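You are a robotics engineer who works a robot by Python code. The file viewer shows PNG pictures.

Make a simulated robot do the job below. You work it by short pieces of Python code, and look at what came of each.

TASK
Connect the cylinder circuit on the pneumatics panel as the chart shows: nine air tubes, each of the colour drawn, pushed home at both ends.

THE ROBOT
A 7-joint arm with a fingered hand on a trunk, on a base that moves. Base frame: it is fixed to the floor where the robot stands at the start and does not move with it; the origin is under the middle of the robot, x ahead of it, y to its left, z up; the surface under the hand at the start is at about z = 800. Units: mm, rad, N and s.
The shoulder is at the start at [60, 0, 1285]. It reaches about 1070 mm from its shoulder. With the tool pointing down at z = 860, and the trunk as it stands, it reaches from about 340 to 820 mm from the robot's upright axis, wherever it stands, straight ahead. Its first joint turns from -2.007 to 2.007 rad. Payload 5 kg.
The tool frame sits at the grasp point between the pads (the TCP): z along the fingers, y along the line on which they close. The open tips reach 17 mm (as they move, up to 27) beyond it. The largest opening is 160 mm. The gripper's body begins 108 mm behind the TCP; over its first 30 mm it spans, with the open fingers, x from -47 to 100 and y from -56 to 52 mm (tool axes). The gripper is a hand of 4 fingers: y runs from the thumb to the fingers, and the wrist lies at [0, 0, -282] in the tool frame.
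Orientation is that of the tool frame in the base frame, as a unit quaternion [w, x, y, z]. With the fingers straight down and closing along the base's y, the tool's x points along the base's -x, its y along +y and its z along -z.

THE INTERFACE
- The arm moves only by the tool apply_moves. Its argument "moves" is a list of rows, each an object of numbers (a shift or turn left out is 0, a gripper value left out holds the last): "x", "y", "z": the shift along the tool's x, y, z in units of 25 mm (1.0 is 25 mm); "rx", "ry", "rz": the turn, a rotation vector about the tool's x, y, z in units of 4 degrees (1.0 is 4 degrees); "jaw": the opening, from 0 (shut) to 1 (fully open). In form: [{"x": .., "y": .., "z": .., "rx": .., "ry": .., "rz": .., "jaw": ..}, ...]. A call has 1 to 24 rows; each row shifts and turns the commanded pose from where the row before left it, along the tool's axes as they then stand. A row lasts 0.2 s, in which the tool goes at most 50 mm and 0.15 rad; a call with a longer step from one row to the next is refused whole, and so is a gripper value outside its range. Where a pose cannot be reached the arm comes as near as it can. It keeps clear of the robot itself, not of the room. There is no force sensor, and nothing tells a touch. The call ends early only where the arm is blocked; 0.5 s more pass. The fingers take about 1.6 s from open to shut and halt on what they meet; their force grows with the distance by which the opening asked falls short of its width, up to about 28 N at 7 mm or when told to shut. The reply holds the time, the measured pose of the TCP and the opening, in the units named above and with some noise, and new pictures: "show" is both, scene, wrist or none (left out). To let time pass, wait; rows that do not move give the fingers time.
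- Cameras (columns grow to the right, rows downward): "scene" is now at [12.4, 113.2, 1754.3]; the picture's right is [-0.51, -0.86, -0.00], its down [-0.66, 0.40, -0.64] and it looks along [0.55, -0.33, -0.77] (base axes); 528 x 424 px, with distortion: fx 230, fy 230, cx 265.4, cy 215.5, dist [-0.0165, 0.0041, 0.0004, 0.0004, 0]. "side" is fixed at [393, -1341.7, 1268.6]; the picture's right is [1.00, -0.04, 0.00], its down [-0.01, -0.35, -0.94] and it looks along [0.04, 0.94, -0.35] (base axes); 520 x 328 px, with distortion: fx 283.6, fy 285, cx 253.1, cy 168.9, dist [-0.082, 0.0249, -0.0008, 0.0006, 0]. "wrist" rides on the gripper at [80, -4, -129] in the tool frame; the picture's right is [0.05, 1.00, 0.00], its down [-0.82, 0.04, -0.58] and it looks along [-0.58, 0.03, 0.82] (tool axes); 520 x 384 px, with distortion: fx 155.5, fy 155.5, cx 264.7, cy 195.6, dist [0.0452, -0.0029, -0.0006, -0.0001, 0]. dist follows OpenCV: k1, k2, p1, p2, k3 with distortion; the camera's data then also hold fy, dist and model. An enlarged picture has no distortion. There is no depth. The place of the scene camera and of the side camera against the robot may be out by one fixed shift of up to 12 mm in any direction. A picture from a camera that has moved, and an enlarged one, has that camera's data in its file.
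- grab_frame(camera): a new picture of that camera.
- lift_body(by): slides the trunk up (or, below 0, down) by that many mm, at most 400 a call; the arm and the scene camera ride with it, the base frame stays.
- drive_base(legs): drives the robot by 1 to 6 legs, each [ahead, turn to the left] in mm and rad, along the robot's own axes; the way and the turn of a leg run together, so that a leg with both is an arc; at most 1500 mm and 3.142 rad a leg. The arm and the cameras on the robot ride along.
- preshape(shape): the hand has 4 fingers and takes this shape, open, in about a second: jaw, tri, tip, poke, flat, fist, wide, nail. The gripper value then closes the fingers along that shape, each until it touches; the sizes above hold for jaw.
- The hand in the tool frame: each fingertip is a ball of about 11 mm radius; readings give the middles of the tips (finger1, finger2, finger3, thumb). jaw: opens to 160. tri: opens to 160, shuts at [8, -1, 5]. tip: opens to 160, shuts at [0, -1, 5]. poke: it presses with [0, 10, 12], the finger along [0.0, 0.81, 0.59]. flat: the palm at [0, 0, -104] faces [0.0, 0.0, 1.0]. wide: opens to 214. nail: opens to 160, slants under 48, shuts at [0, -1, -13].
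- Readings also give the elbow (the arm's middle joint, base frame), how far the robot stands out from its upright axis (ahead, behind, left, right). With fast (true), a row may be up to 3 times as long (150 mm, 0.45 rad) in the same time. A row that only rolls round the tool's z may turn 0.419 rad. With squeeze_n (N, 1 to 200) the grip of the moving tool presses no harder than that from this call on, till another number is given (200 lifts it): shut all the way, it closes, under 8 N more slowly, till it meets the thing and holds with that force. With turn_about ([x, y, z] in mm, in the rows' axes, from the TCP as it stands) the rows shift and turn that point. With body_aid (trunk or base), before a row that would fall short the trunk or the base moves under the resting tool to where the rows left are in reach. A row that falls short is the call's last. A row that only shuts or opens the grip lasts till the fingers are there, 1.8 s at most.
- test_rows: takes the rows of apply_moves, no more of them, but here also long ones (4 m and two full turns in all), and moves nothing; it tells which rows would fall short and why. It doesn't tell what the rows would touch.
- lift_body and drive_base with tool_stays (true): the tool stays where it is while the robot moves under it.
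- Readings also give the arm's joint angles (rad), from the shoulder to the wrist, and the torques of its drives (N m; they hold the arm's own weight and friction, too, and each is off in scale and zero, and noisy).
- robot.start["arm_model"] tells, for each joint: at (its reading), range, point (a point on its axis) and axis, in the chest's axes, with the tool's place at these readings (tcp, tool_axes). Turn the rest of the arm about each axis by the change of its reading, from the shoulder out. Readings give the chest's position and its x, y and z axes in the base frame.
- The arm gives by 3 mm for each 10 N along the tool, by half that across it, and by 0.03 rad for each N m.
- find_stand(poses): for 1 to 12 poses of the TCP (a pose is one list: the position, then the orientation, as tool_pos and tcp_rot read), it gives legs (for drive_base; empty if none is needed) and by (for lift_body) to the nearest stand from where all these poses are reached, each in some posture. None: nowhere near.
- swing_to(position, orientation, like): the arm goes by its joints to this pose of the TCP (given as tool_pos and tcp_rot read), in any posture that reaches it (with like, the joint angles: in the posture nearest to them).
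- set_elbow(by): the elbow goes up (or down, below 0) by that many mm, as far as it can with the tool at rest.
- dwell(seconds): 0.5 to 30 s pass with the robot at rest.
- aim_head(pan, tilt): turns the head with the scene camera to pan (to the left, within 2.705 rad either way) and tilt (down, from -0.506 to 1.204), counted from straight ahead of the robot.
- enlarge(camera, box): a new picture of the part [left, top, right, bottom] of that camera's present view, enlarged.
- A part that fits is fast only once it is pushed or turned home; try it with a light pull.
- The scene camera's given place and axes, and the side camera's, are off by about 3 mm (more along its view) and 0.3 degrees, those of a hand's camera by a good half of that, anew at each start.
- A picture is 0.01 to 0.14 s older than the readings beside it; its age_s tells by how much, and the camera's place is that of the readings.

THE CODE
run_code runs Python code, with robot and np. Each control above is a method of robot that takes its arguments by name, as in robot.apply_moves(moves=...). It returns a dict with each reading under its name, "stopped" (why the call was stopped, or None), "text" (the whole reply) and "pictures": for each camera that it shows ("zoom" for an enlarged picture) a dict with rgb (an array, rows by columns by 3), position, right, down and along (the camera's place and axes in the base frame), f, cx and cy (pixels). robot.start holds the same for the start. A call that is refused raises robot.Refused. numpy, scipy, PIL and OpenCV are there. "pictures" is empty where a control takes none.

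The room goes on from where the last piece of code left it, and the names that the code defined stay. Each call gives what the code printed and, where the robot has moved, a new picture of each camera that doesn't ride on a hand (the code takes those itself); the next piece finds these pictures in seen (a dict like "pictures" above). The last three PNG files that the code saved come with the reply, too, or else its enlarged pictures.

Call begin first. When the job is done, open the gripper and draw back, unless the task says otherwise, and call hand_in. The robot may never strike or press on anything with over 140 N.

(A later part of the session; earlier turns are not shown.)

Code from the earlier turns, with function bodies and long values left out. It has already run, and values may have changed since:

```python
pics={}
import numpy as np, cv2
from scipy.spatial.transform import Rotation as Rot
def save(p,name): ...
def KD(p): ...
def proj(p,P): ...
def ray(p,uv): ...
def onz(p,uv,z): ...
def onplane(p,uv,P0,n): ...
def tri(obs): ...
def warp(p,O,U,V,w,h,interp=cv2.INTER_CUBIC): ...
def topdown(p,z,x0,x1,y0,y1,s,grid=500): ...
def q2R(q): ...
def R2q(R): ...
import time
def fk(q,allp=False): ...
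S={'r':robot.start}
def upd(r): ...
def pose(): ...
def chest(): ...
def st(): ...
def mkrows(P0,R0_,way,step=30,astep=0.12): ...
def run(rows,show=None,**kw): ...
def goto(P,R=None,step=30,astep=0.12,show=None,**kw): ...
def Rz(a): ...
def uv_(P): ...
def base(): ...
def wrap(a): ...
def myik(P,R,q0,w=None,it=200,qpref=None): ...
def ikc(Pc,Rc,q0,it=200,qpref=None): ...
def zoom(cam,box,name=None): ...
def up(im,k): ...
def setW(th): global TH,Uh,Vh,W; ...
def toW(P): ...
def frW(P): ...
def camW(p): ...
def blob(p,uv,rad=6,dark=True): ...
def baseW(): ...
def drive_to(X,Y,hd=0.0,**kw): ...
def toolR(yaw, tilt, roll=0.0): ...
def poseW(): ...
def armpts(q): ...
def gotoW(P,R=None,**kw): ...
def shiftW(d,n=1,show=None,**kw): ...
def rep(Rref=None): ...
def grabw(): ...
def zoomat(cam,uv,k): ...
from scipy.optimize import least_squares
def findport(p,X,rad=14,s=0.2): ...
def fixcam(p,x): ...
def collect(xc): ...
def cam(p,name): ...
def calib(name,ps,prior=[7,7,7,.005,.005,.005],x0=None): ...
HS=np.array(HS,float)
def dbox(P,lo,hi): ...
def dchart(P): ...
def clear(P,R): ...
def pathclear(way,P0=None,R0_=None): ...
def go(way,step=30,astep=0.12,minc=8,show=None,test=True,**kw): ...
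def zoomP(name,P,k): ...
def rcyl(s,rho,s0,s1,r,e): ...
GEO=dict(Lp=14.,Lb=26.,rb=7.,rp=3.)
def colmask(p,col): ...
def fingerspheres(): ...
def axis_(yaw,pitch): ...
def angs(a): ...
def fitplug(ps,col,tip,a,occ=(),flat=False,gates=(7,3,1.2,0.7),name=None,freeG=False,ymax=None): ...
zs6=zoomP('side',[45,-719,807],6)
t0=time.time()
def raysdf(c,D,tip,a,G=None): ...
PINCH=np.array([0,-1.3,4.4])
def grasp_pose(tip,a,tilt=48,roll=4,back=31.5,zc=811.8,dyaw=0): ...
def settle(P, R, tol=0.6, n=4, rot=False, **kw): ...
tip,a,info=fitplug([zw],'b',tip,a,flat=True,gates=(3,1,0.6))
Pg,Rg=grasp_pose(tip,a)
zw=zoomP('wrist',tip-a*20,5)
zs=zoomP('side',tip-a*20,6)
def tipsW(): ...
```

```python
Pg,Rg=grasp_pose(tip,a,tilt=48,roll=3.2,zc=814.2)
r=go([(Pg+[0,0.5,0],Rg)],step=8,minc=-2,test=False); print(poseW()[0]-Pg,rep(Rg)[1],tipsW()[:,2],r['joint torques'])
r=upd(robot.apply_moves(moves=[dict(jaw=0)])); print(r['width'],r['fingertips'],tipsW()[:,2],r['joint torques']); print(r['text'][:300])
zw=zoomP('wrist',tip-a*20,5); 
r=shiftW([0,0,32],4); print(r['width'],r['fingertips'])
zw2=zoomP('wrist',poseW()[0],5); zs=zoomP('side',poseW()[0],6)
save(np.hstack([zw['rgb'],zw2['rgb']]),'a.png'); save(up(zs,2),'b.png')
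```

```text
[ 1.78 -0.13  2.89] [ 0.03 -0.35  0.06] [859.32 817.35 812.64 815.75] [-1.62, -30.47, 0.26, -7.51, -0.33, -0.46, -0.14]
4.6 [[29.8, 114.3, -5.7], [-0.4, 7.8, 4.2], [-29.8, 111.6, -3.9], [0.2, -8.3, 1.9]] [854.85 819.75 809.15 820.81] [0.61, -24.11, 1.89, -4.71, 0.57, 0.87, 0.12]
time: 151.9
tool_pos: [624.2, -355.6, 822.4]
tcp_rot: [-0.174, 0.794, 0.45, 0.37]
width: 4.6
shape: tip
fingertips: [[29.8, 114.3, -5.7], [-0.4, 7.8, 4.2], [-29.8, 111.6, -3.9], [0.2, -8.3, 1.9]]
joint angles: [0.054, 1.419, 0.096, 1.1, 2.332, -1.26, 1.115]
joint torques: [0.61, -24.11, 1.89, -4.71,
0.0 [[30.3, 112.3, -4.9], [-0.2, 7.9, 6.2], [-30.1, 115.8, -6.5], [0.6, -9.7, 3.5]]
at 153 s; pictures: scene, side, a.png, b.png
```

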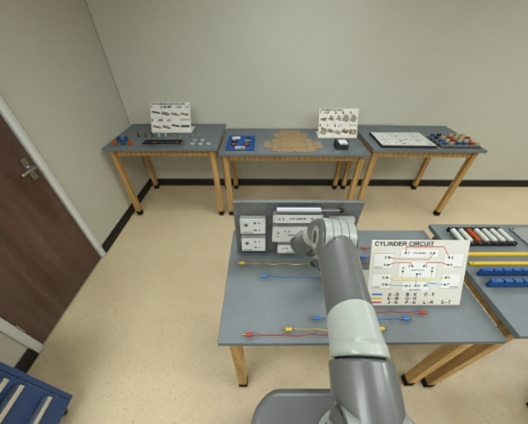

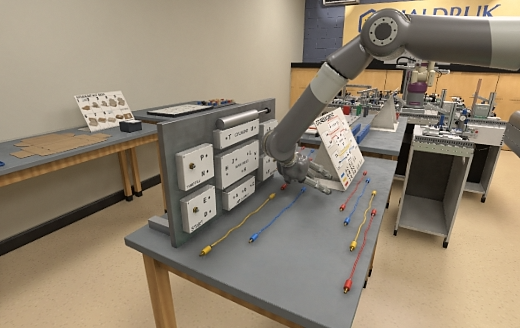

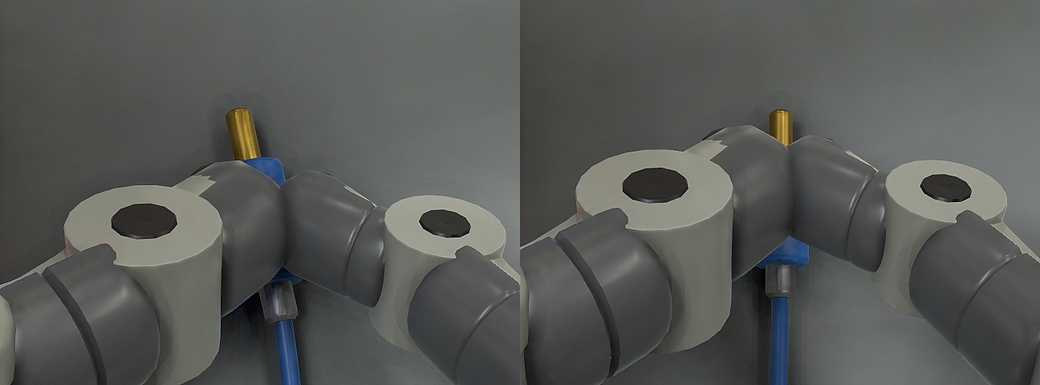

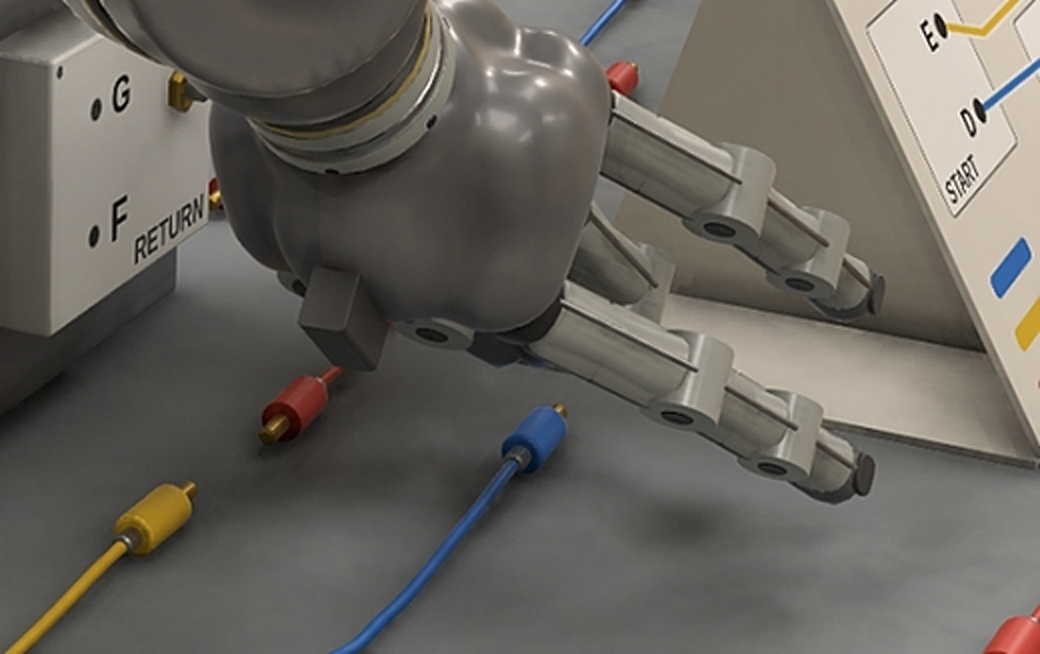

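```python
r=upd(robot.apply_moves(moves=[dict(jaw=0.18)]))
cs=cam(pics['side'],'side')['position']; print(cs)
Pv=np.array([-520,-880,1080.]); d=(cs-Pv)/np.linalg.norm(cs-Pv)
z=np.array([0,0,-1.]); z=z-d*(z@d); z/=np.linalg.norm(z); Rv=np.c_[d,np.cross(z,d),z]
r=go([([0,-760,950],toolR(-60,45,5)),([-300,-820,1050],toolR(30,30,0)),(Pv,Rv)]); st()
ims=[]
for j in [0.3,0.15,0.09,0.045,0.02,0.0]:
    r=upd(robot.apply_moves(moves=[dict(jaw=j),dict(),dict()])); print(j,r['width'],r['fingertips'])
    if j in (0.15,0.0): ims.append(zoomP('side',Pv+Rv@[0,40,-30],3)['rgb'])
r=upd(robot.preshape(shape='nail'))
for j in [0.3,0.15,0.09,0.045,0.0]:
    r=upd(robot.apply_moves(moves=[dict(jaw=j),dict(),dict()])); print(j,r['width'],r['fingertips'])
    if j in (0.15,0.0): ims.append(zoomP('side',Pv+Rv@[0,40,-30],3)['rgb'])
save(np.vstack([np.hstack(ims[:2]),np.hstack(ims[2:])]),'a.png')
```

```text
[ -932.47 -1059.01  1266.35]
{'time': 161.7, 'tool_pos': [465.1, -909.9, 1079.2], 'tcp_rot': [-0.15, -0.637, 0.746, -0.127], 'width': 27.5, 'joint angles': [0.009, 0.703, 0.606, 1.696, -0.229, 0.941, -0.206], 'robot x, y, heading': [1100.2, -909.7, 2.568], 'chest position': [1101.6, -911.1, 1283.2], 'elbow': [806.4, -747.9, 1558.1]}
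0.3 47.2 [[29.8, 124.0, -15.2], [-0.3, 34.9, 7.3], [-30.0, 123.7, -14.6], [0.0, -36.9, 4.3]]
0.15 22.5 [[30.8, 124.7, -14.4], [-0.2, 21.7, 5.9], [-30.1, 123.5, -12.4], [-0.1, -24.1, 5.0]]
0.09 13.8 [[30.8, 124.7, -14.4], [-1.0, 18.3, 6.2], [-30.1, 115.8, -6.5], [-0.6, -20.2, 2.7]]
0.045 6.4 [[29.8, 122.7, -13.1], [0.6, 14.4, 6.1], [-29.7, 124.9, -14.8], [-1.1, -16.4, 3.2]]
0.02 3.8 [[29.3, 124.2, -14.2], [-0.2, 12.5, 5.6], [-29.9, 123.9, -14.3], [0.2, -14.3, 4.0]]
0.0 0.2 [[29.3, 109.4, -3.2], [0.0, 6.9, 4.9], [-30.5, 108.9, -2.9], [0.1, -8.7, 2.6]]
0.3 47.4 [[29.9, 125.1, -14.8], [0.2, 33.8, -11.1], [-30.2, 123.1, -12.5], [0.6, -37.1, -13.8]]
0.15 24.2 [[30.9, 124.0, -14.9], [0.3, 22.0, -12.4], [-30.0, 120.9, -11.0], [-0.1, -25.3, -14.1]]
0.09 14.1 [[29.6, 124.8, -15.5], [0.7, 17.5, -11.6], [-29.4, 123.5, -13.9], [0.3, -19.8, -14.3]]
0.045 6.3 [[30.5, 122.8, -13.6], [-0.6, 13.7, -11.3], [-30.2, 120.8, -11.6], [-0.2, -15.9, -14.4]]
0.0 0.2 [[29.8, 109.8, -2.7], [-0.1, 6.4, -14.2], [-30.0, 105.8, 0.4], [0.1, -10.8, -14.2]]
at 179 s; pictures: scene, side, a.png
```

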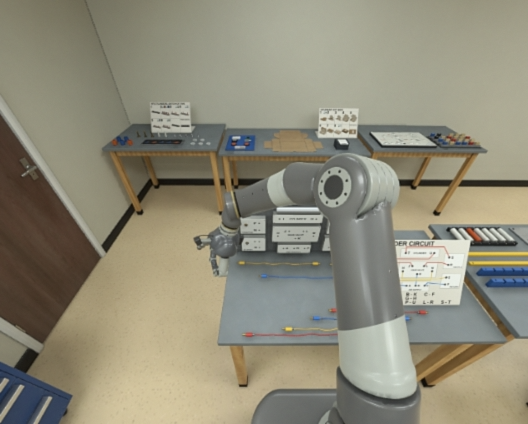

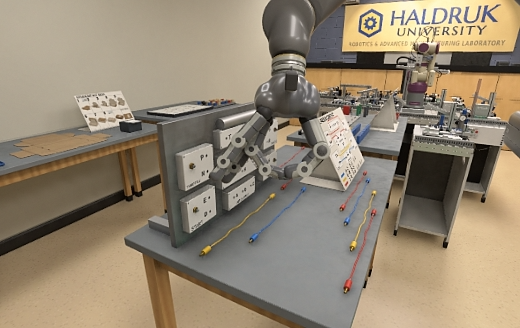

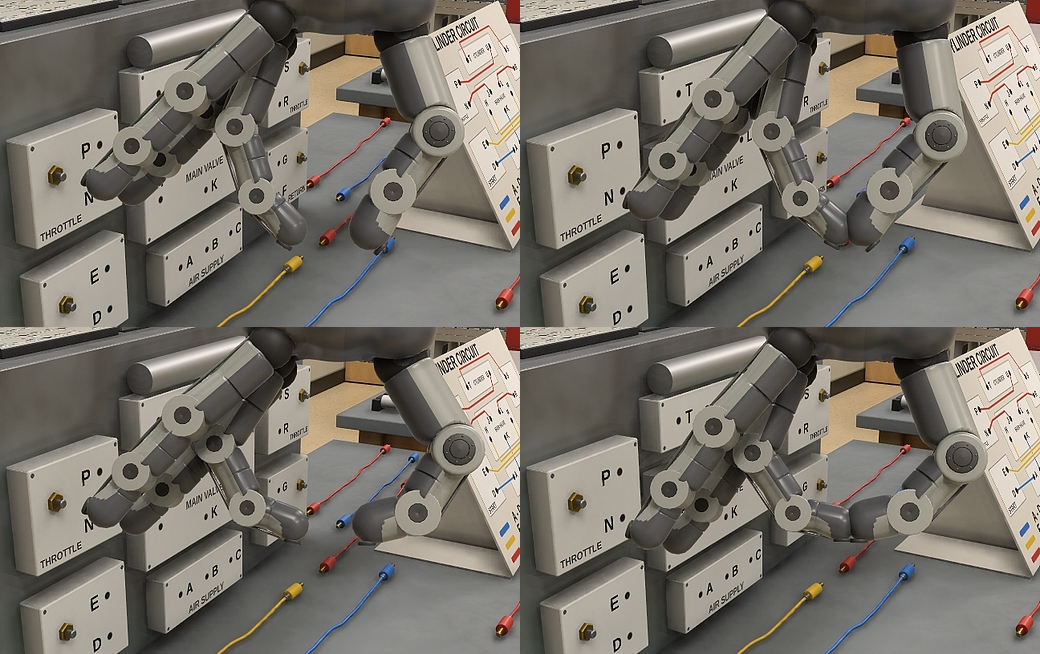

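```python
def toolview(p,y0,y1,z0,z1,s=0.1,grid=10,xpl=0):
    P,R=poseW(); w=int((y1-y0)/s);h=int((z1-z0)/s)
    im=warp(p,P+R@[xpl,y0,z0],R[:,1]*s,R[:,2]*s,w,h)
    for y in range(y0,y1,grid): u=int((y-y0)/s);cv2.line(im,(u,0),(u,h),(0,160,0),1);cv2.putText(im,str(y),(u+2,12),0,0.4,(255,255,0),1)
    for z in range(z0,z1,grid): v=int((z-z0)/s);cv2.line(im,(0,v),(w,v),(0,160,0),1);cv2.putText(im,str(z),(2,v-2),0,0.4,(255,255,0),1)
    for f in S['r']['fingertips']: cv2.circle(im,(int((f[1]-y0)/s),int((f[2]-z0)/s)),int(11/s),(255,0,0),1)
    return im
r=upd(robot.apply_moves(moves=[dict(jaw=0.09),dict(),dict()]))
a1=toolview(zoomP('side',Pv+Rv@[0,0,-15],6),-60,60,-40,20)
r=upd(robot.preshape(shape='tip'))
r=upd(robot.apply_moves(moves=[dict(jaw=0.09),dict(),dict()]))
a2=toolview(zoomP('side',Pv+Rv@[0,0,-5],6),-60,60,-30,30)
save(np.vstack([a1,a2]),'a.png')
for i in range(5):
    r=upd(robot.dwell(seconds=0.5)); print(r['width'],r['fingertips'])
```

```text
14.3 [[29.5, 124.5, -15.0], [-0.5, 17.3, 5.5], [-29.6, 120.2, -12.0], [-0.6, -19.3, 4.0]]
14.3 [[29.5, 124.5, -15.0], [-0.5, 17.3, 5.5], [-29.9, 120.1, -10.5], [-0.6, -19.3, 4.0]]
14.3 [[29.5, 124.5, -15.0], [-0.5, 17.3, 5.5], [-30.1, 118.6, -9.7], [-0.6, -19.3, 4.0]]
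14.3 [[29.5, 124.5, -15.0], [-0.5, 17.3, 5.5], [-30.0, 115.5, -6.4], [-0.6, -19.3, 4.0]]
14.3 [[29.5, 124.5, -15.0], [-0.5, 17.3, 5.5], [-30.4, 118.5, -8.5], [-0.6, -19.3, 4.0]]
at 188 s; pictures: scene, side, a.png
```

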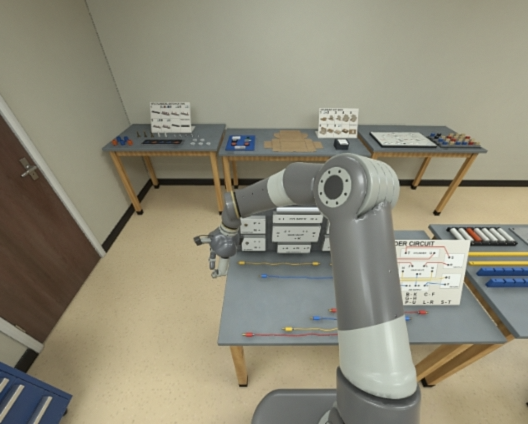

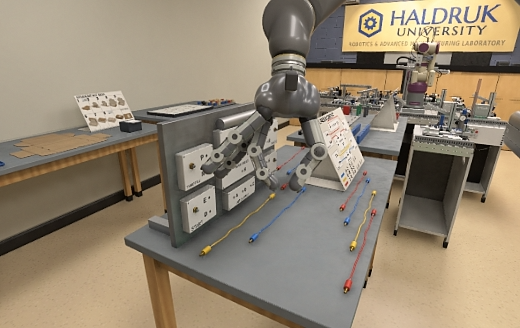

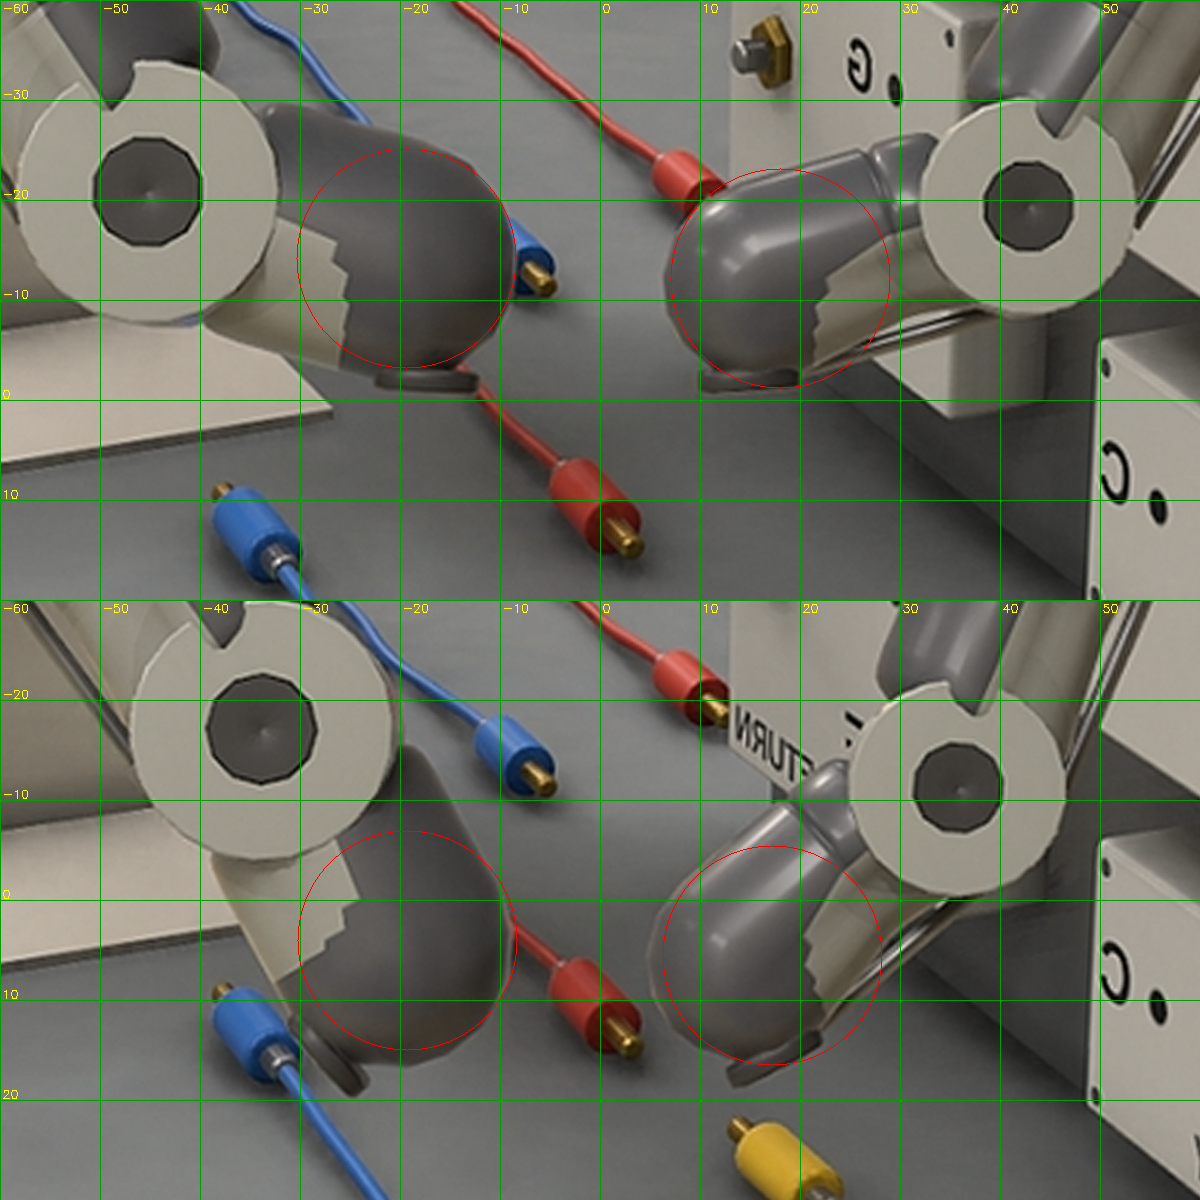

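```python
CMD={}
def sync(g=1.0):
    P,R=poseW()
    if g>=1 or not CMD: CMD['P'],CMD['R']=P,R
    else:
        CMD['P']=CMD['P']+g*(P-CMD['P']); CMD['R']=CMD['R']@Rot.from_rotvec(g*Rot.from_matrix(CMD['R'].T@R).as_rotvec()).as_matrix()
sync()
class Halt(Exception): pass
def send(rows,show=None,**kw):
    r=None
    for i in range(0,len(rows),24):
        k=dict(kw); part=rows[i:i+24]
        if i+24>=len(rows) and show: k['show']=show
        r=upd(robot.apply_moves(moves=part,**k))
        for w in part:
            CMD['P']=CMD['P']+CMD['R']@np.array([w.get(c,0) for c in 'xyz'])*25
            CMD['R']=CMD['R']@Rot.from_rotvec(np.radians(4*np.array([w.get(c,0) for c in ('rx','ry','rz')]))).as_matrix()
        if r.get('stopped') or 'short' in r['text']:
            print(r['text'][:300]); sync(); raise Halt()
    return r
def go(way,step=30,astep=0.12,minc=8,test=True,free=0.35,**kw):
    way=[(np.array(P,float),R) for P,R in way]
    c=pathclear(way,CMD['P'],CMD['R'])
    if min(v[0] for v in c.values())<minc: raise RuntimeError('clearance %s'%c)
    if test:
        t=robot.test_rows(moves=mkrows(CMD['P'],CMD['R'],way,150,0.4)[:24])['text']
        if 'every row' not in t: raise RuntimeError(t)
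    r=send(mkrows(CMD['P'],CMD['R'],way,step,astep),**kw)
    if free:
        e=np.linalg.norm(poseW()[0]-CMD['P'])
        if e>6: print('off by',poseW()[0]-CMD['P'])
        sync(free)
    return r
def nudge(d,n=1,**kw):
    v=CMD['R'].T@np.array(d,float)/25/n
    return send([dict(x=float(v[0]),y=float(v[1]),z=float(v[2]))]*n,**kw)
def jaw(j,extra=0,**kw): return send([dict(jaw=j)]+[dict()]*extra,**kw)
TN=np.array([0.7,2.0,1.0,1.0,0.2,0.15,0.1])
def force(t0,t1=None):
    r=S['r']; t1=np.array(r['joint torques']) if t1 is None else t1
    c,C=chest(); p,Rm,pts,axs=fk(r['joint angles'],True)
    J=(np.cross(axs,p+Rm@PINCH-pts)/1000)@C.T@W   # torque per N in W
    F=np.linalg.lstsq(np.vstack([J/TN[:,None],np.eye(3)*0.03]),np.r_[-(t1-t0)/TN,0,0,0],rcond=None)[0]
    return F
def torq(n=3):
    ts=[np.array(S['r']['joint torques'])]
    for i in range(n-1): ts.append(np.array(send([dict()])['joint torques']))
    return np.mean(ts,0)
jaw(0.17)
Pg,Rg=grasp_pose(tip,a,tilt=58,roll=6.5,zc=814.5)
r=go([([-300,-820,1050],toolR(30,30,0)),([-40,-780,960],toolR(-60,50,5)),(Pg+[0,0,50],Rg)]); r=go([(Pg+[0,0,25],Rg)]); st()
zw=zoomP('wrist',tip-a*20,5); tip,a,info=fitplug([zw],'b',tip,a,flat=True,name='a.png'); print(tip,a,info)
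Pg,Rg=grasp_pose(tip,a,tilt=58,roll=6.5,zc=814.5); print(Pg,clear(Pg,Rg))
r=go([(Pg+[0,0,8],Rg)],step=8,minc=-2); t0=torq(); print(t0)
for i in range(9):
    r=nudge([0,0,-1.2]); F=force(t0,torq(2)); print(round(CMD['P'][2]-Pg[2],1),poseW()[0]-Pg,tipsW()[1:,2],F)
    if F[2]>5: break
```

```text
{'time': 196.9, 'tool_pos': [625.0, -358.6, 843.5], 'tcp_rot': [-0.19, 0.752, 0.443, 0.45], 'width': 26.7, 'joint angles': [-0.021, 1.475, 0.054, 1.023, 2.37, -1.457, 1.178], 'robot x, y, heading': [1100.2, -909.7, 2.568], 'chest position': [1102.2, -911.1, 1282.9], 'elbow': [716.4, -675.8, 1284.3]}
[  65.69 -725.3   807.  ] [ 1.    0.03 -0.  ] [(192, 274, 0.13)]
[  30.5  -727.28  816.98] {'table': (1.4, 0), 'panel': (67.8, 2), 'nuts': (77.8, 2), 'chart': (64.7, 9)}
[ -0.33 -33.36  -2.32  -8.85  -1.18  -1.68  -0.05]
7.4 [0.17 2.02 6.52] [822.92 820.6  818.32] [-0.26 -0.26  0.07]
6.2 [1.83 1.65 5.92] [822.32 820.   817.72] [-0.65 -0.64  0.9 ]
5.0 [-0.89  1.46  4.82] [821.22 818.9  816.62] [ 0.24 -0.13 -0.29]
3.8 [1.28 2.14 3.82] [820.22 817.9  815.62] [-0.42 -0.54  0.68]
2.6 [0.55 0.13 2.52] [818.89 816.38 814.36] [-0.42 -0.25  0.75]
1.4 [0.46 0.07 2.42] [818.82 816.5  815.02] [-0.09  0.    0.35]
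0.2 [-0.1   1.14  3.02] [819.34 816.55 815.11] [0.23 0.12 2.63]
-1.0 [0.02 1.33 2.62] [818.83 815.49 814.84] [0.04 1.78 6.2 ]
at 205 s; pictures: scene, side, a.png
```

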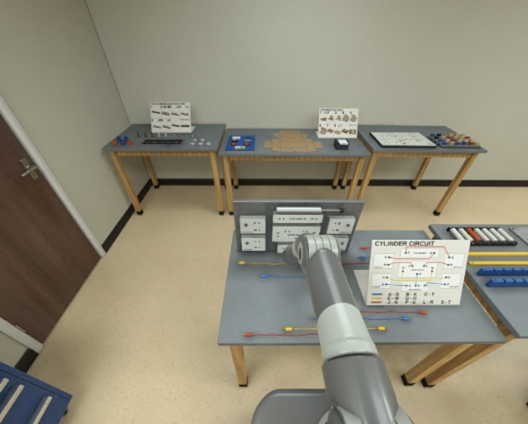

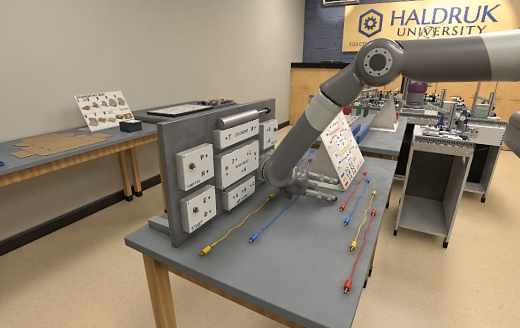

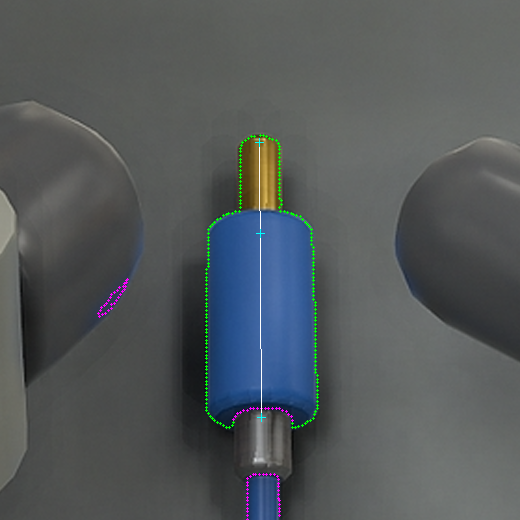

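```python
Pg,Rg=grasp_pose(tip,a,tilt=58,roll=4.5,zc=815.2)
r=go([(Pg+[0,-0.5,0],Rg)],step=8,minc=-3,test=False,free=0); print(poseW()[0]-Pg,tipsW()[1:,2],force(t0,torq(2)))
for j in [0.11,0.07,0.04]:
    r=jaw(j,1); print(j,r['width'],r['fingertips'],tipsW()[1:,2],force(t0,torq(2)))
zw=zoomP('wrist',tip-a*20,5)
r=nudge([0,0,32],4); print(r['width'],r['fingertips'])
zw2=zoomP('wrist',poseW()[0],5)
save(np.hstack([zw['rgb'],zw2['rgb']]),'a.png')
```

```text
[-0.81 -0.65  1.55] [817.74 811.54 815.18] [-0.06  0.64  2.76]
0.11 17.0 [[30.0, 122.9, -15.3], [0.2, 22.9, 6.5], [-30.3, 123.6, -14.0], [0.3, -24.3, 5.2]] [816.88 809.75 814.03] [ 0.02 -0.59  2.3 ]
0.07 9.1 [[29.2, 106.6, -1.5], [0.3, 8.0, 4.3], [-29.9, 113.6, -5.8], [0.2, -14.1, 2.8]] [821.35 809.98 820.21] [-0.94 -0.76  5.05]
0.04 5.3 [[30.4, 106.3, -1.9], [-0.7, 8.3, 4.0], [-30.1, 114.6, -6.0], [0.4, -13.4, 2.4]] [819.37 808.59 819.36] [-1.84  0.55  6.89]
5.2 [[30.5, 124.9, -14.8], [0.0, 13.8, 5.8], [-29.1, 124.9, -15.1], [0.4, -16.2, 5.0]]
at 213 s; pictures: scene, side, a.png
```

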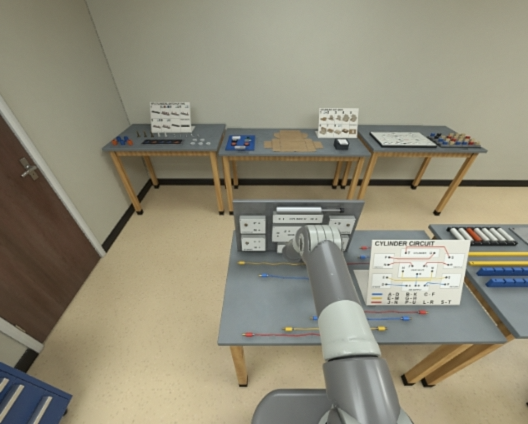

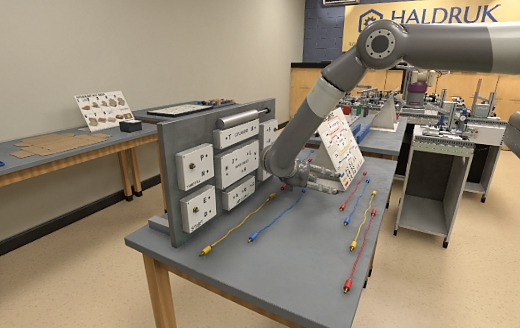

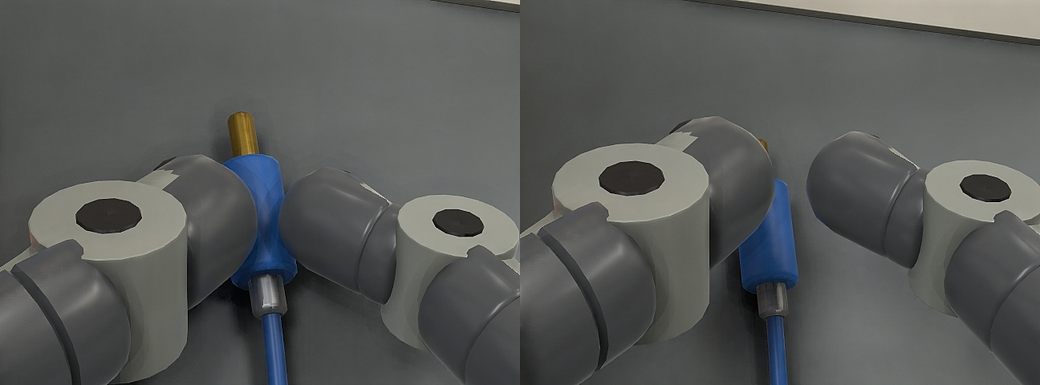

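```python
def touchdown(Pg,Rg,fz=5,start=7,n=12):
    r=go([(Pg+[0,0,start],Rg)],step=8,minc=-4,test=False); t0=torq()
    for i in range(n):
        r=nudge([0,0,-1.5]); F=force(t0,torq(2))
        if F[2]>fz: break
    print('touch',round(CMD['P'][2]-Pg[2],1),poseW()[0]-Pg,tipsW()[1:,2],F)
    return t0
jaw(0.17)
zw=zoomP('wrist',tip-a*20,5); tip,a,info=fitplug([zw],'b',tip,a,flat=True); print(tip,a,info)
Pg,Rg=grasp_pose(tip,a,tilt=58,roll=7,zc=816.5)
t0=touchdown(Pg,Rg,fz=7)
zw=zoomP('wrist',tip-a*20,5); t2,a2,info=fitplug([zw],'b',tip,a,occ=fingerspheres(),gates=(2,1,.6)); print(t2,a2,info)
r=jaw(0,2,squeeze_n=5); print(r['width'],r['fingertips'],tipsW()[1:,2],force(t0,torq(2)))
zw=zoomP('wrist',tip-a*20,5)
r=nudge([0,0,32],4); print(r['width'],r['fingertips'])
zw2=zoomP('wrist',poseW()[0],5)
save(np.hstack([zw['rgb'],zw2['rgb']]),'a.png')
```

```text
[  64.91 -723.87  806.98] [ 0.99  0.16 -0.  ] [(190, 245, 0.14)]
touch -3.3 [-0.62  0.62  0.53] [819.05 816.75 814.92] [-0.07  0.39  9.07]
[  64.6  -723.87  806.52] [ 0.99  0.15 -0.04] [(172, 245, 0.11)]
6.4 [[30.6, 105.4, -1.3], [-0.4, 11.8, 6.1], [-30.9, 112.4, -3.6], [0.1, -17.4, 3.7]] [816.51 808.16 814.62] [0.35 0.45 7.45]
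0.0 [[30.2, 120.5, -11.1], [-0.6, 7.2, 6.4], [-29.7, 122.7, -11.7], [0.3, -12.5, 3.4]]
at 226 s; pictures: scene, side, a.png
```

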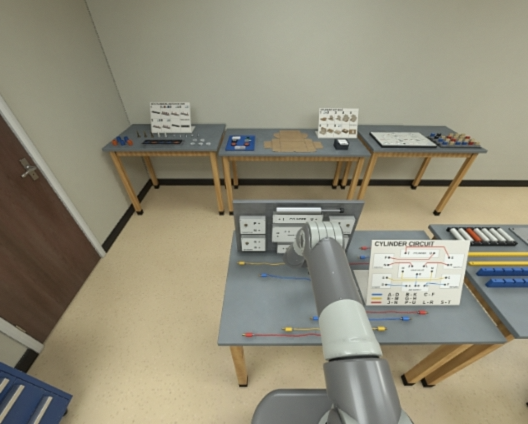

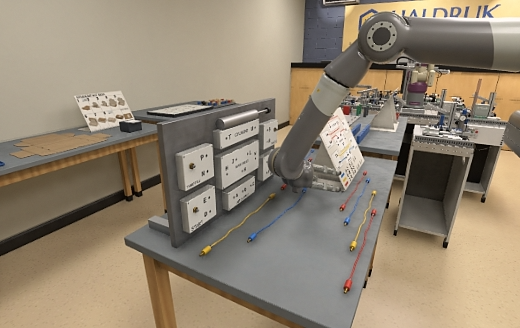

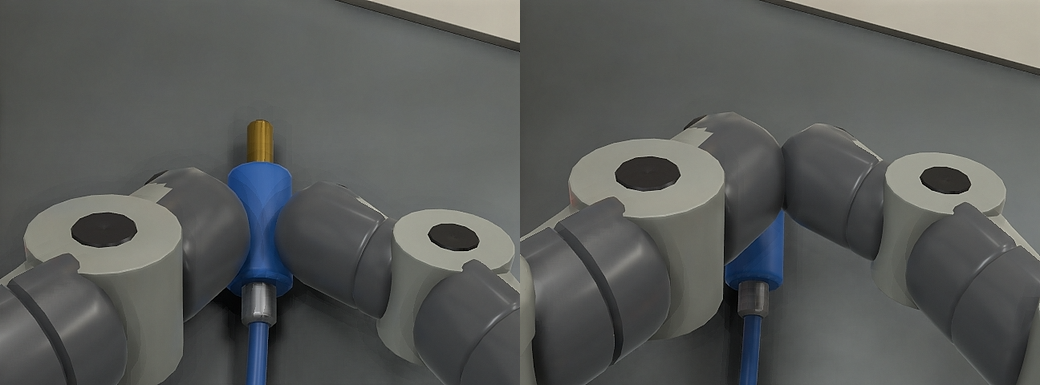

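```python
nudge([0,0,40],2); 
r=upd(robot.preshape(shape='nail')); jaw(0.17,squeeze_n=200)
zw=zoomP('wrist',tip-a*20,5); tip,a,info=fitplug([zw],'b',tip,a,flat=True); print(tip,a,info)
NPINCH=np.array([0,-1.3,-13.])
HS_TIP=HS.copy(); HS_NAIL=HS.copy()
HS_NAIL[:9]=[(0,-24,-14,13),(0,-48,-21,14),(0,-66,-52,17),(0,-55,-80,17),(0,-40,-108,17),(0,22,-12,11),(0,46,-19,12),(0,64,-50,14),(0,50,-80,15)]
HS=HS_NAIL
def nail_pose(tip,a,tilt=15,roll=2,back=30,zc=813.5,flip=False):
    yaw=np.degrees(angs(a)[0])+(180 if flip else 0); R=toolR(yaw,tilt,roll)
    c=tip-a*back; c=np.array([c[0],c[1],zc+(c[2]-807)])
    return c-R@NPINCH,R
Pg,Rg=nail_pose(tip,a); print(Pg,clear(Pg,Rg))
r=go([(Pg+[0,0,35],Rg)],minc=3)
zw=zoomP('wrist',tip-a*20,5); tip,a,info=fitplug([zw],'b',tip,a,flat=True); print(tip,a,info)
Pg,Rg=nail_pose(tip,a)
t0=touchdown(Pg,Rg,fz=4)
r=jaw(0,2,squeeze_n=5); print(r['width'],r['fingertips'],tipsW()[1:,2],force(t0,torq(2)))
zw=zoomP('wrist',tip-a*20,5)
r=nudge([0,0,32],4); print(r['width'],r['fingertips'])
zw2=zoomP('wrist',poseW()[0]+[0,0,10],5); zs=zoomP('side',poseW()[0],6)
save(np.hstack([zw['rgb'],zw2['rgb']]),'a.png'); save(up(zs,2),'b.png')
```

```text
[  63.32 -726.02  806.99] [ 0.99  0.16 -0.  ] [(217, 271, 0.15)]
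[  37.32 -732.07  800.99] {'table': (0.0, 14), 'panel': (64.7, 2), 'nuts': (60.5, 2), 'chart': (7.9, 27)}
[  63.76 -725.84  806.99] [0.99 0.16 0.  ] [(193, 228, 0.1)]
touch -5.0 [-0.4   1.52 -0.88] [811.99 810.06 811.57] [-0.14  0.5   5.81]
8.5 [[30.2, 113.3, -4.8], [0.3, 11.6, -13.1], [-29.3, 121.0, -11.6], [0.1, -18.5, -14.2]] [814.33 810.11 813.99] [ 0.13 -1.36  5.57]
6.3 [[29.4, 115.4, -5.9], [0.1, 11.7, -10.9], [-29.4, 109.8, -3.2], [-0.2, -19.8, -14.1]]
at 245 s; pictures: scene, side, a.png, b.png
```

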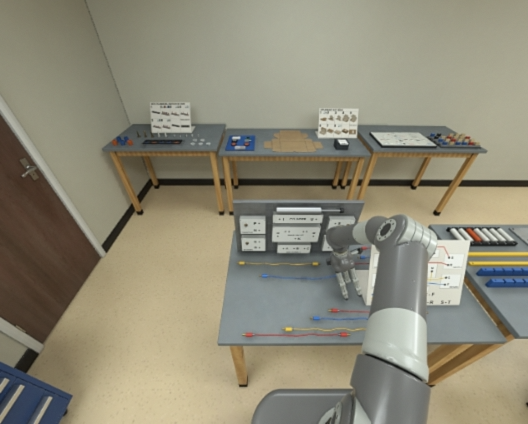

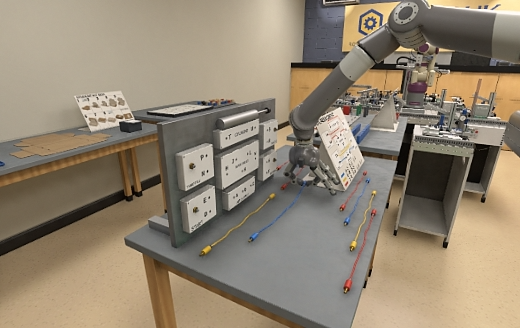

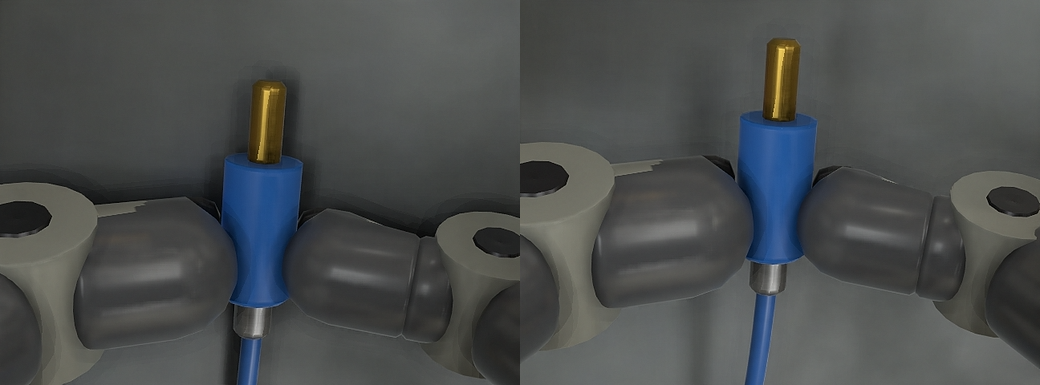

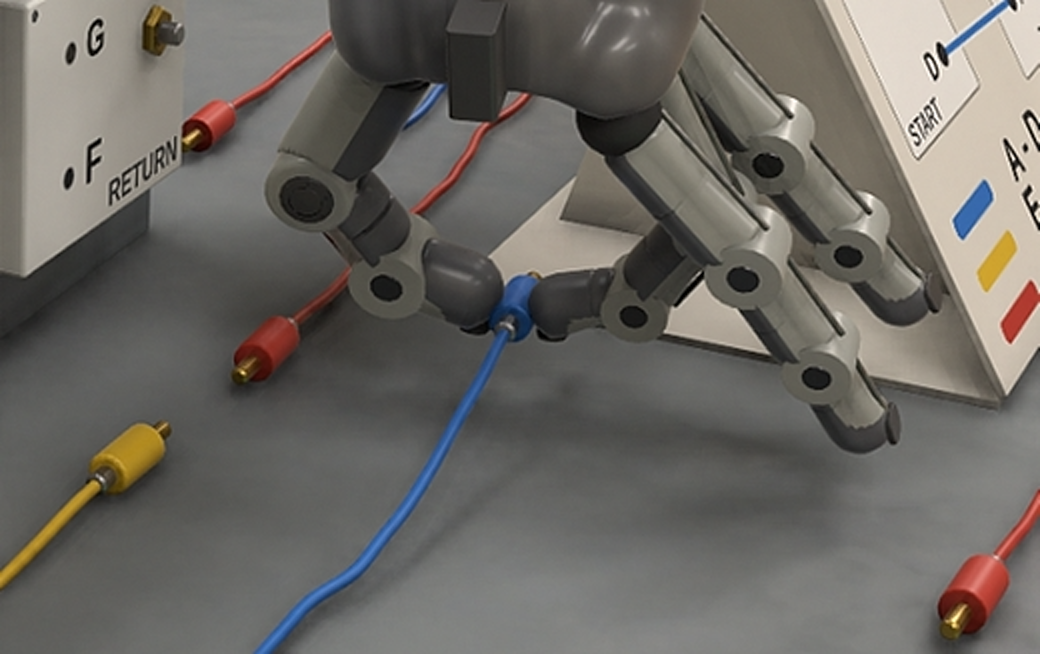

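```python
def fingerspheres():
    P,R=poseW(); out=[]; w=max(S['r']['width'],6)/2
    if S['r']['shape']=='nail':
        L=[((0,w+10.5-1,-12),11.3),((0,w+22,-15),11.5),((0,w+36,-19),14),((0,-w-13.5,-14.5),13.3),((0,-w-26,-18),13.5),((0,-w-38,-21),17)]
    else:
        L=[((0,w+9,5.8),11.3),((0,w+18,-3),11.5),((0,w+28,-11),14),((0,w+40,-28),14),((0,-w-14,3.7),13.3),((0,-w-20,-6),13.5),((0,-w-27,-17),17),((0,-w-40,-35),18)]
    return [(P+R@np.array(c),r) for c,r in L]
def inhand(col,tipT,aT,name='a.png',gates=(5,2.5,1.2,0.6),cams=('wrist','side'),pr=True):
    P,R=poseW(); tip=P+R@tipT; a=R@aT
    ps=[zoomP(c,tip-a*16,5 if c=='wrist' else 6) for c in cams]; S['ps']=ps
    tip,a,info=fitplug(ps,col,tip,a,occ=fingerspheres(),gates=gates,name=name)
    tT=R.T@(tip-P); aT=R.T@a; pc=NPINCH if S['r']['shape']=='nail' else PINCH
    s=(tT-pc)@aT; off=tT-aT*s-pc
    if pr: print('tip',tip,'yaw,pitch',np.degrees(angs(a)),'alpha %.1f skew %.1f pinch-to-tip %.1f'%(np.degrees(np.arctan2(aT[0],aT[2])),np.degrees(np.arcsin(aT[1])),s),'off',off,info,'w',S['r']['width'])
    return tT,aT,tip,a
aT=Rg.T@a; tT=Rg.T@(tip-Pg)
tT,aT,tp,ap=inhand('b',tT,aT,name=None)
r=go([([-60,-790,900],toolR(-80,15,2)),([-120,-800,1020],toolR(-80,15,2))],step=15,minc=3)
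tT,aT,tp,ap=inhand('b',tT,aT)
zs=zoomP('side',[-200,-780,920],2.2); save(up(zs,2),'b.png')
```

```text
tip [  63.24 -724.73  832.58] yaw,pitch [-80.24  -2.57] alpha 72.3 skew -0.3 pinch-to-tip 30.2 off [-2.    0.97  6.29] [(194, 232, 0.19), (79, 296, 0.29)] w 6.3
tip [ -93.57 -793.2  1028.31] yaw,pitch [-78.43  11.42] alpha 86.7 skew -1.2 pinch-to-tip 27.4 off [-0.47  0.43  8.31] [(173, 235, 0.28), (65, 291, 0.29)] w 6.3
at 251 s; pictures: scene, side, a.png, b.png
```

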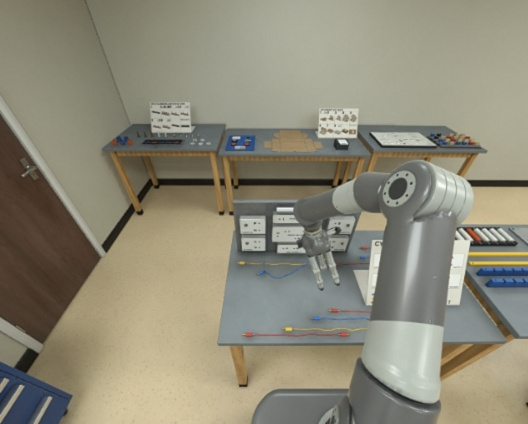

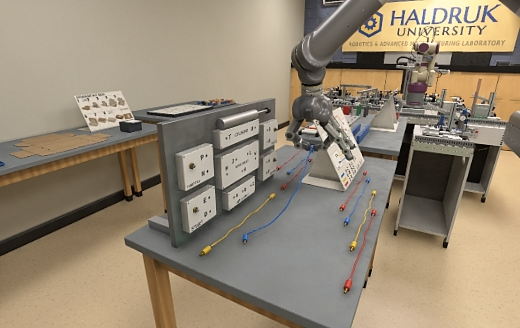

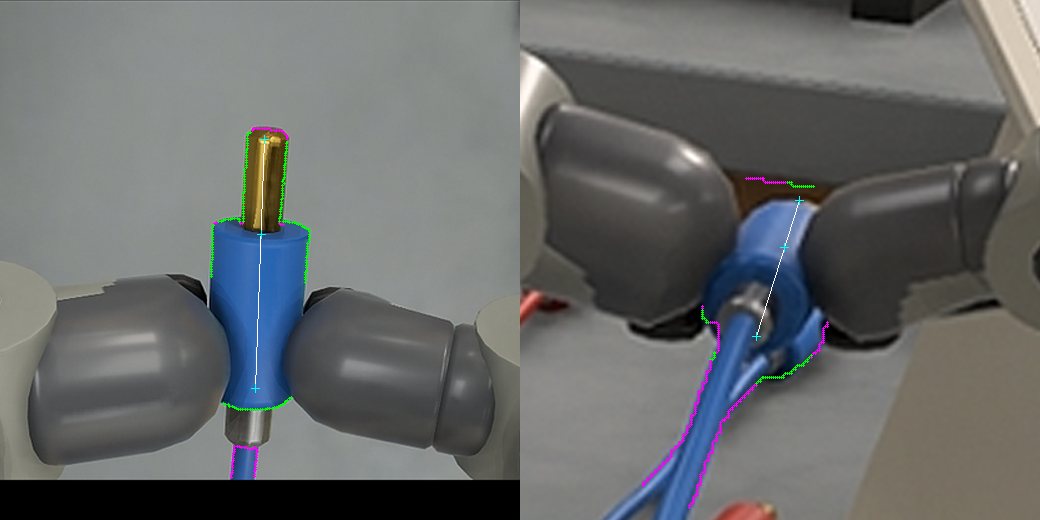

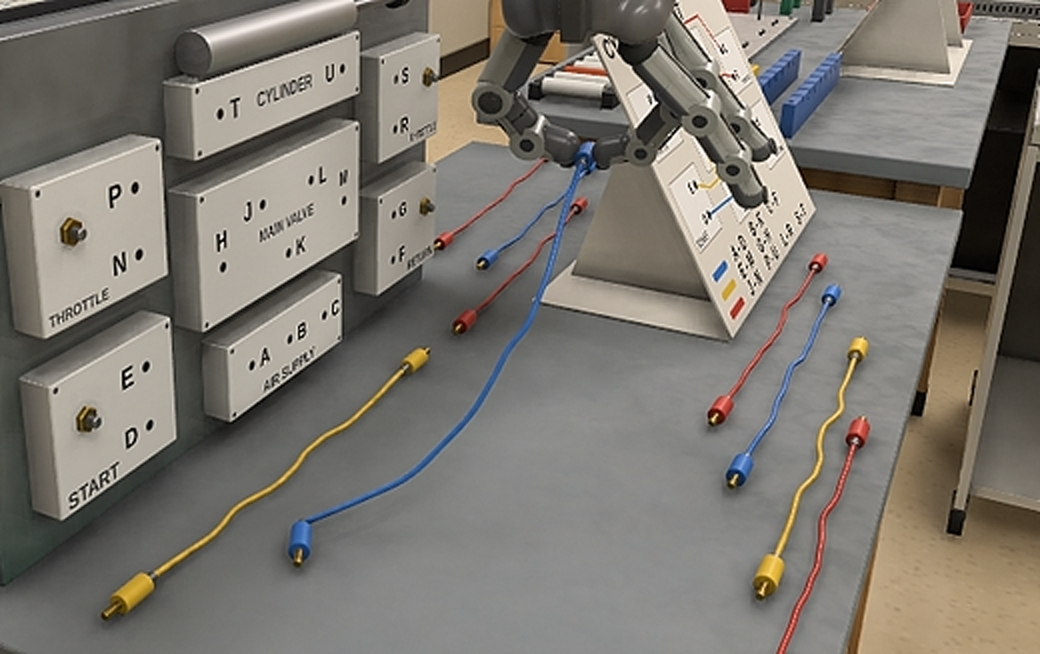

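```python
r=go([([-200,-800,1020],toolR(-40,15,2)),([-250,-790,1020],toolR(10,15,0))],step=15,minc=3)
tT,aT,tp,ap=inhand('b',tT,aT)
zs=zoomP('side',[-280,-780,920],2.2); save(up(zs,2),'b.png'); st()
```

```text
tip [-259.02 -761.77 1027.37] yaw,pitch [8.95 0.85] alpha 75.7 skew 0.9 pinch-to-tip 30.6 off [-1.79 -3.64  7.27] [(98, 238, 0.18), (45, 288, 0.28)] w 5.5
{'time': 254.4, 'tool_pos': [531.4, -633.3, 1021.8], 'tcp_rot': [-0.13, 0.194, 0.972, 0.021], 'width': 5.5, 'joint angles': [0.663, 0.866, 1.007, 1.957, 2.145, -0.82, -0.497], 'robot x, y, heading': [1100.2, -909.7, 2.568], 'chest position': [1100.6, -911.5, 1283.6], 'elbow': [914.0, -599.5, 1519.7]}
at 256 s; pictures: scene, side, a.png, b.png
```

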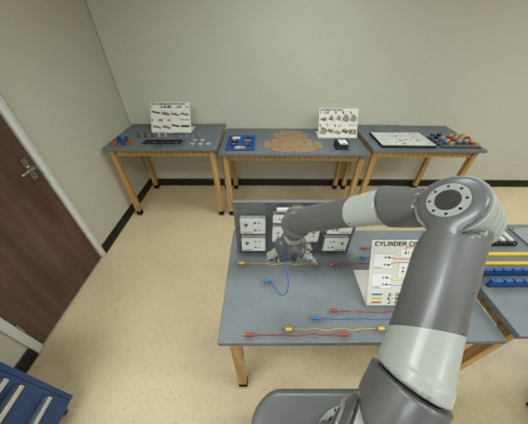

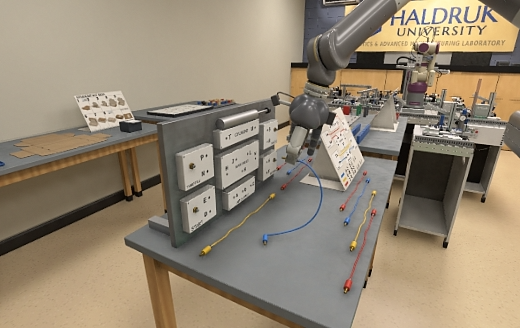

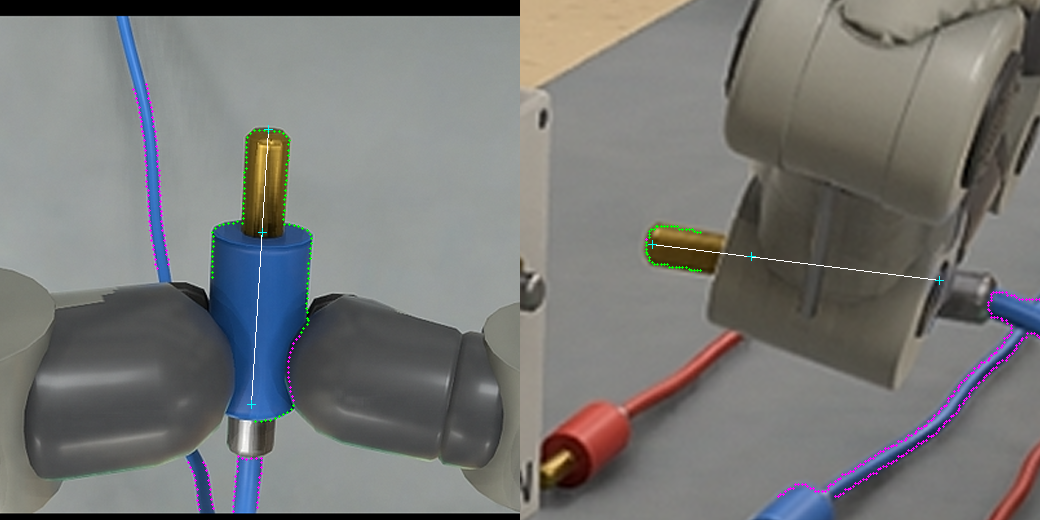

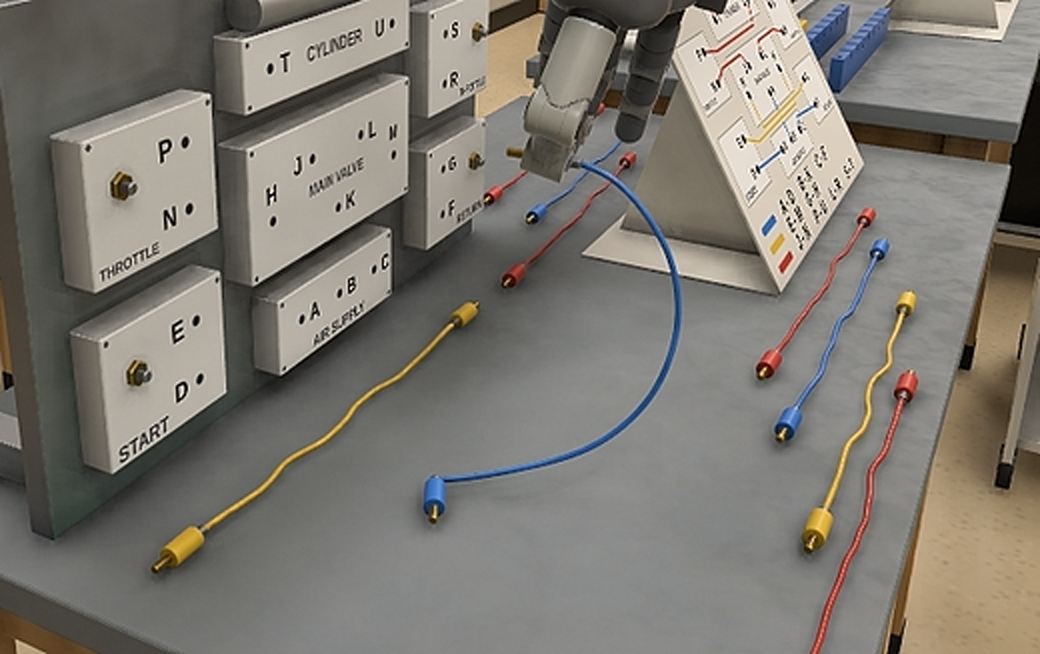

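```python
r=go([([-170,-790,960],toolR(-40,15,2)),([-50,-790,870],toolR(-88,15,2)),([-20,-790,812],toolR(-88,15,2))],step=15,minc=3)
tT,aT,tp,ap=inhand('b',tT,aT,name=None,cams=('wrist',))
w0=S['ps'][0]
r=jaw(0,3,squeeze_n=15); print(r['width'],r['fingertips'])
w1=zoomP('wrist',tp-ap*16,5)
r=jaw(0,3,squeeze_n=200); print(r['width'],r['fingertips'])
w2=zoomP('wrist',tp-ap*16,5)
r=nudge([0,0,-8],2); r=jaw(0.17); r=nudge([0,0,40],3)
w3=zoomP('wrist',tp-ap*16,5)
save(np.vstack([np.hstack([w0['rgb'],w1['rgb']]),np.hstack([w2['rgb'],w3['rgb']])]),'a.png')
```

```text
tip [   6.46 -788.08  817.49] yaw,pitch [-88.24   1.43] alpha 76.4 skew 0.2 pinch-to-tip 30.1 off [-1.71  0.75  7.1 ] [(194, 239, 0.17)] w 5.5
3.6 [[29.7, 97.2, 4.3], [0.3, 11.3, -11.5], [-29.7, 102.1, 1.1], [-0.1, -18.0, -14.4]]
2.4 [[29.5, 94.7, 4.6], [0.3, 11.3, -11.5], [-30.3, 100.4, 1.0], [0.8, -17.4, -14.3]]
at 268 s; pictures: scene, side, a.png
```

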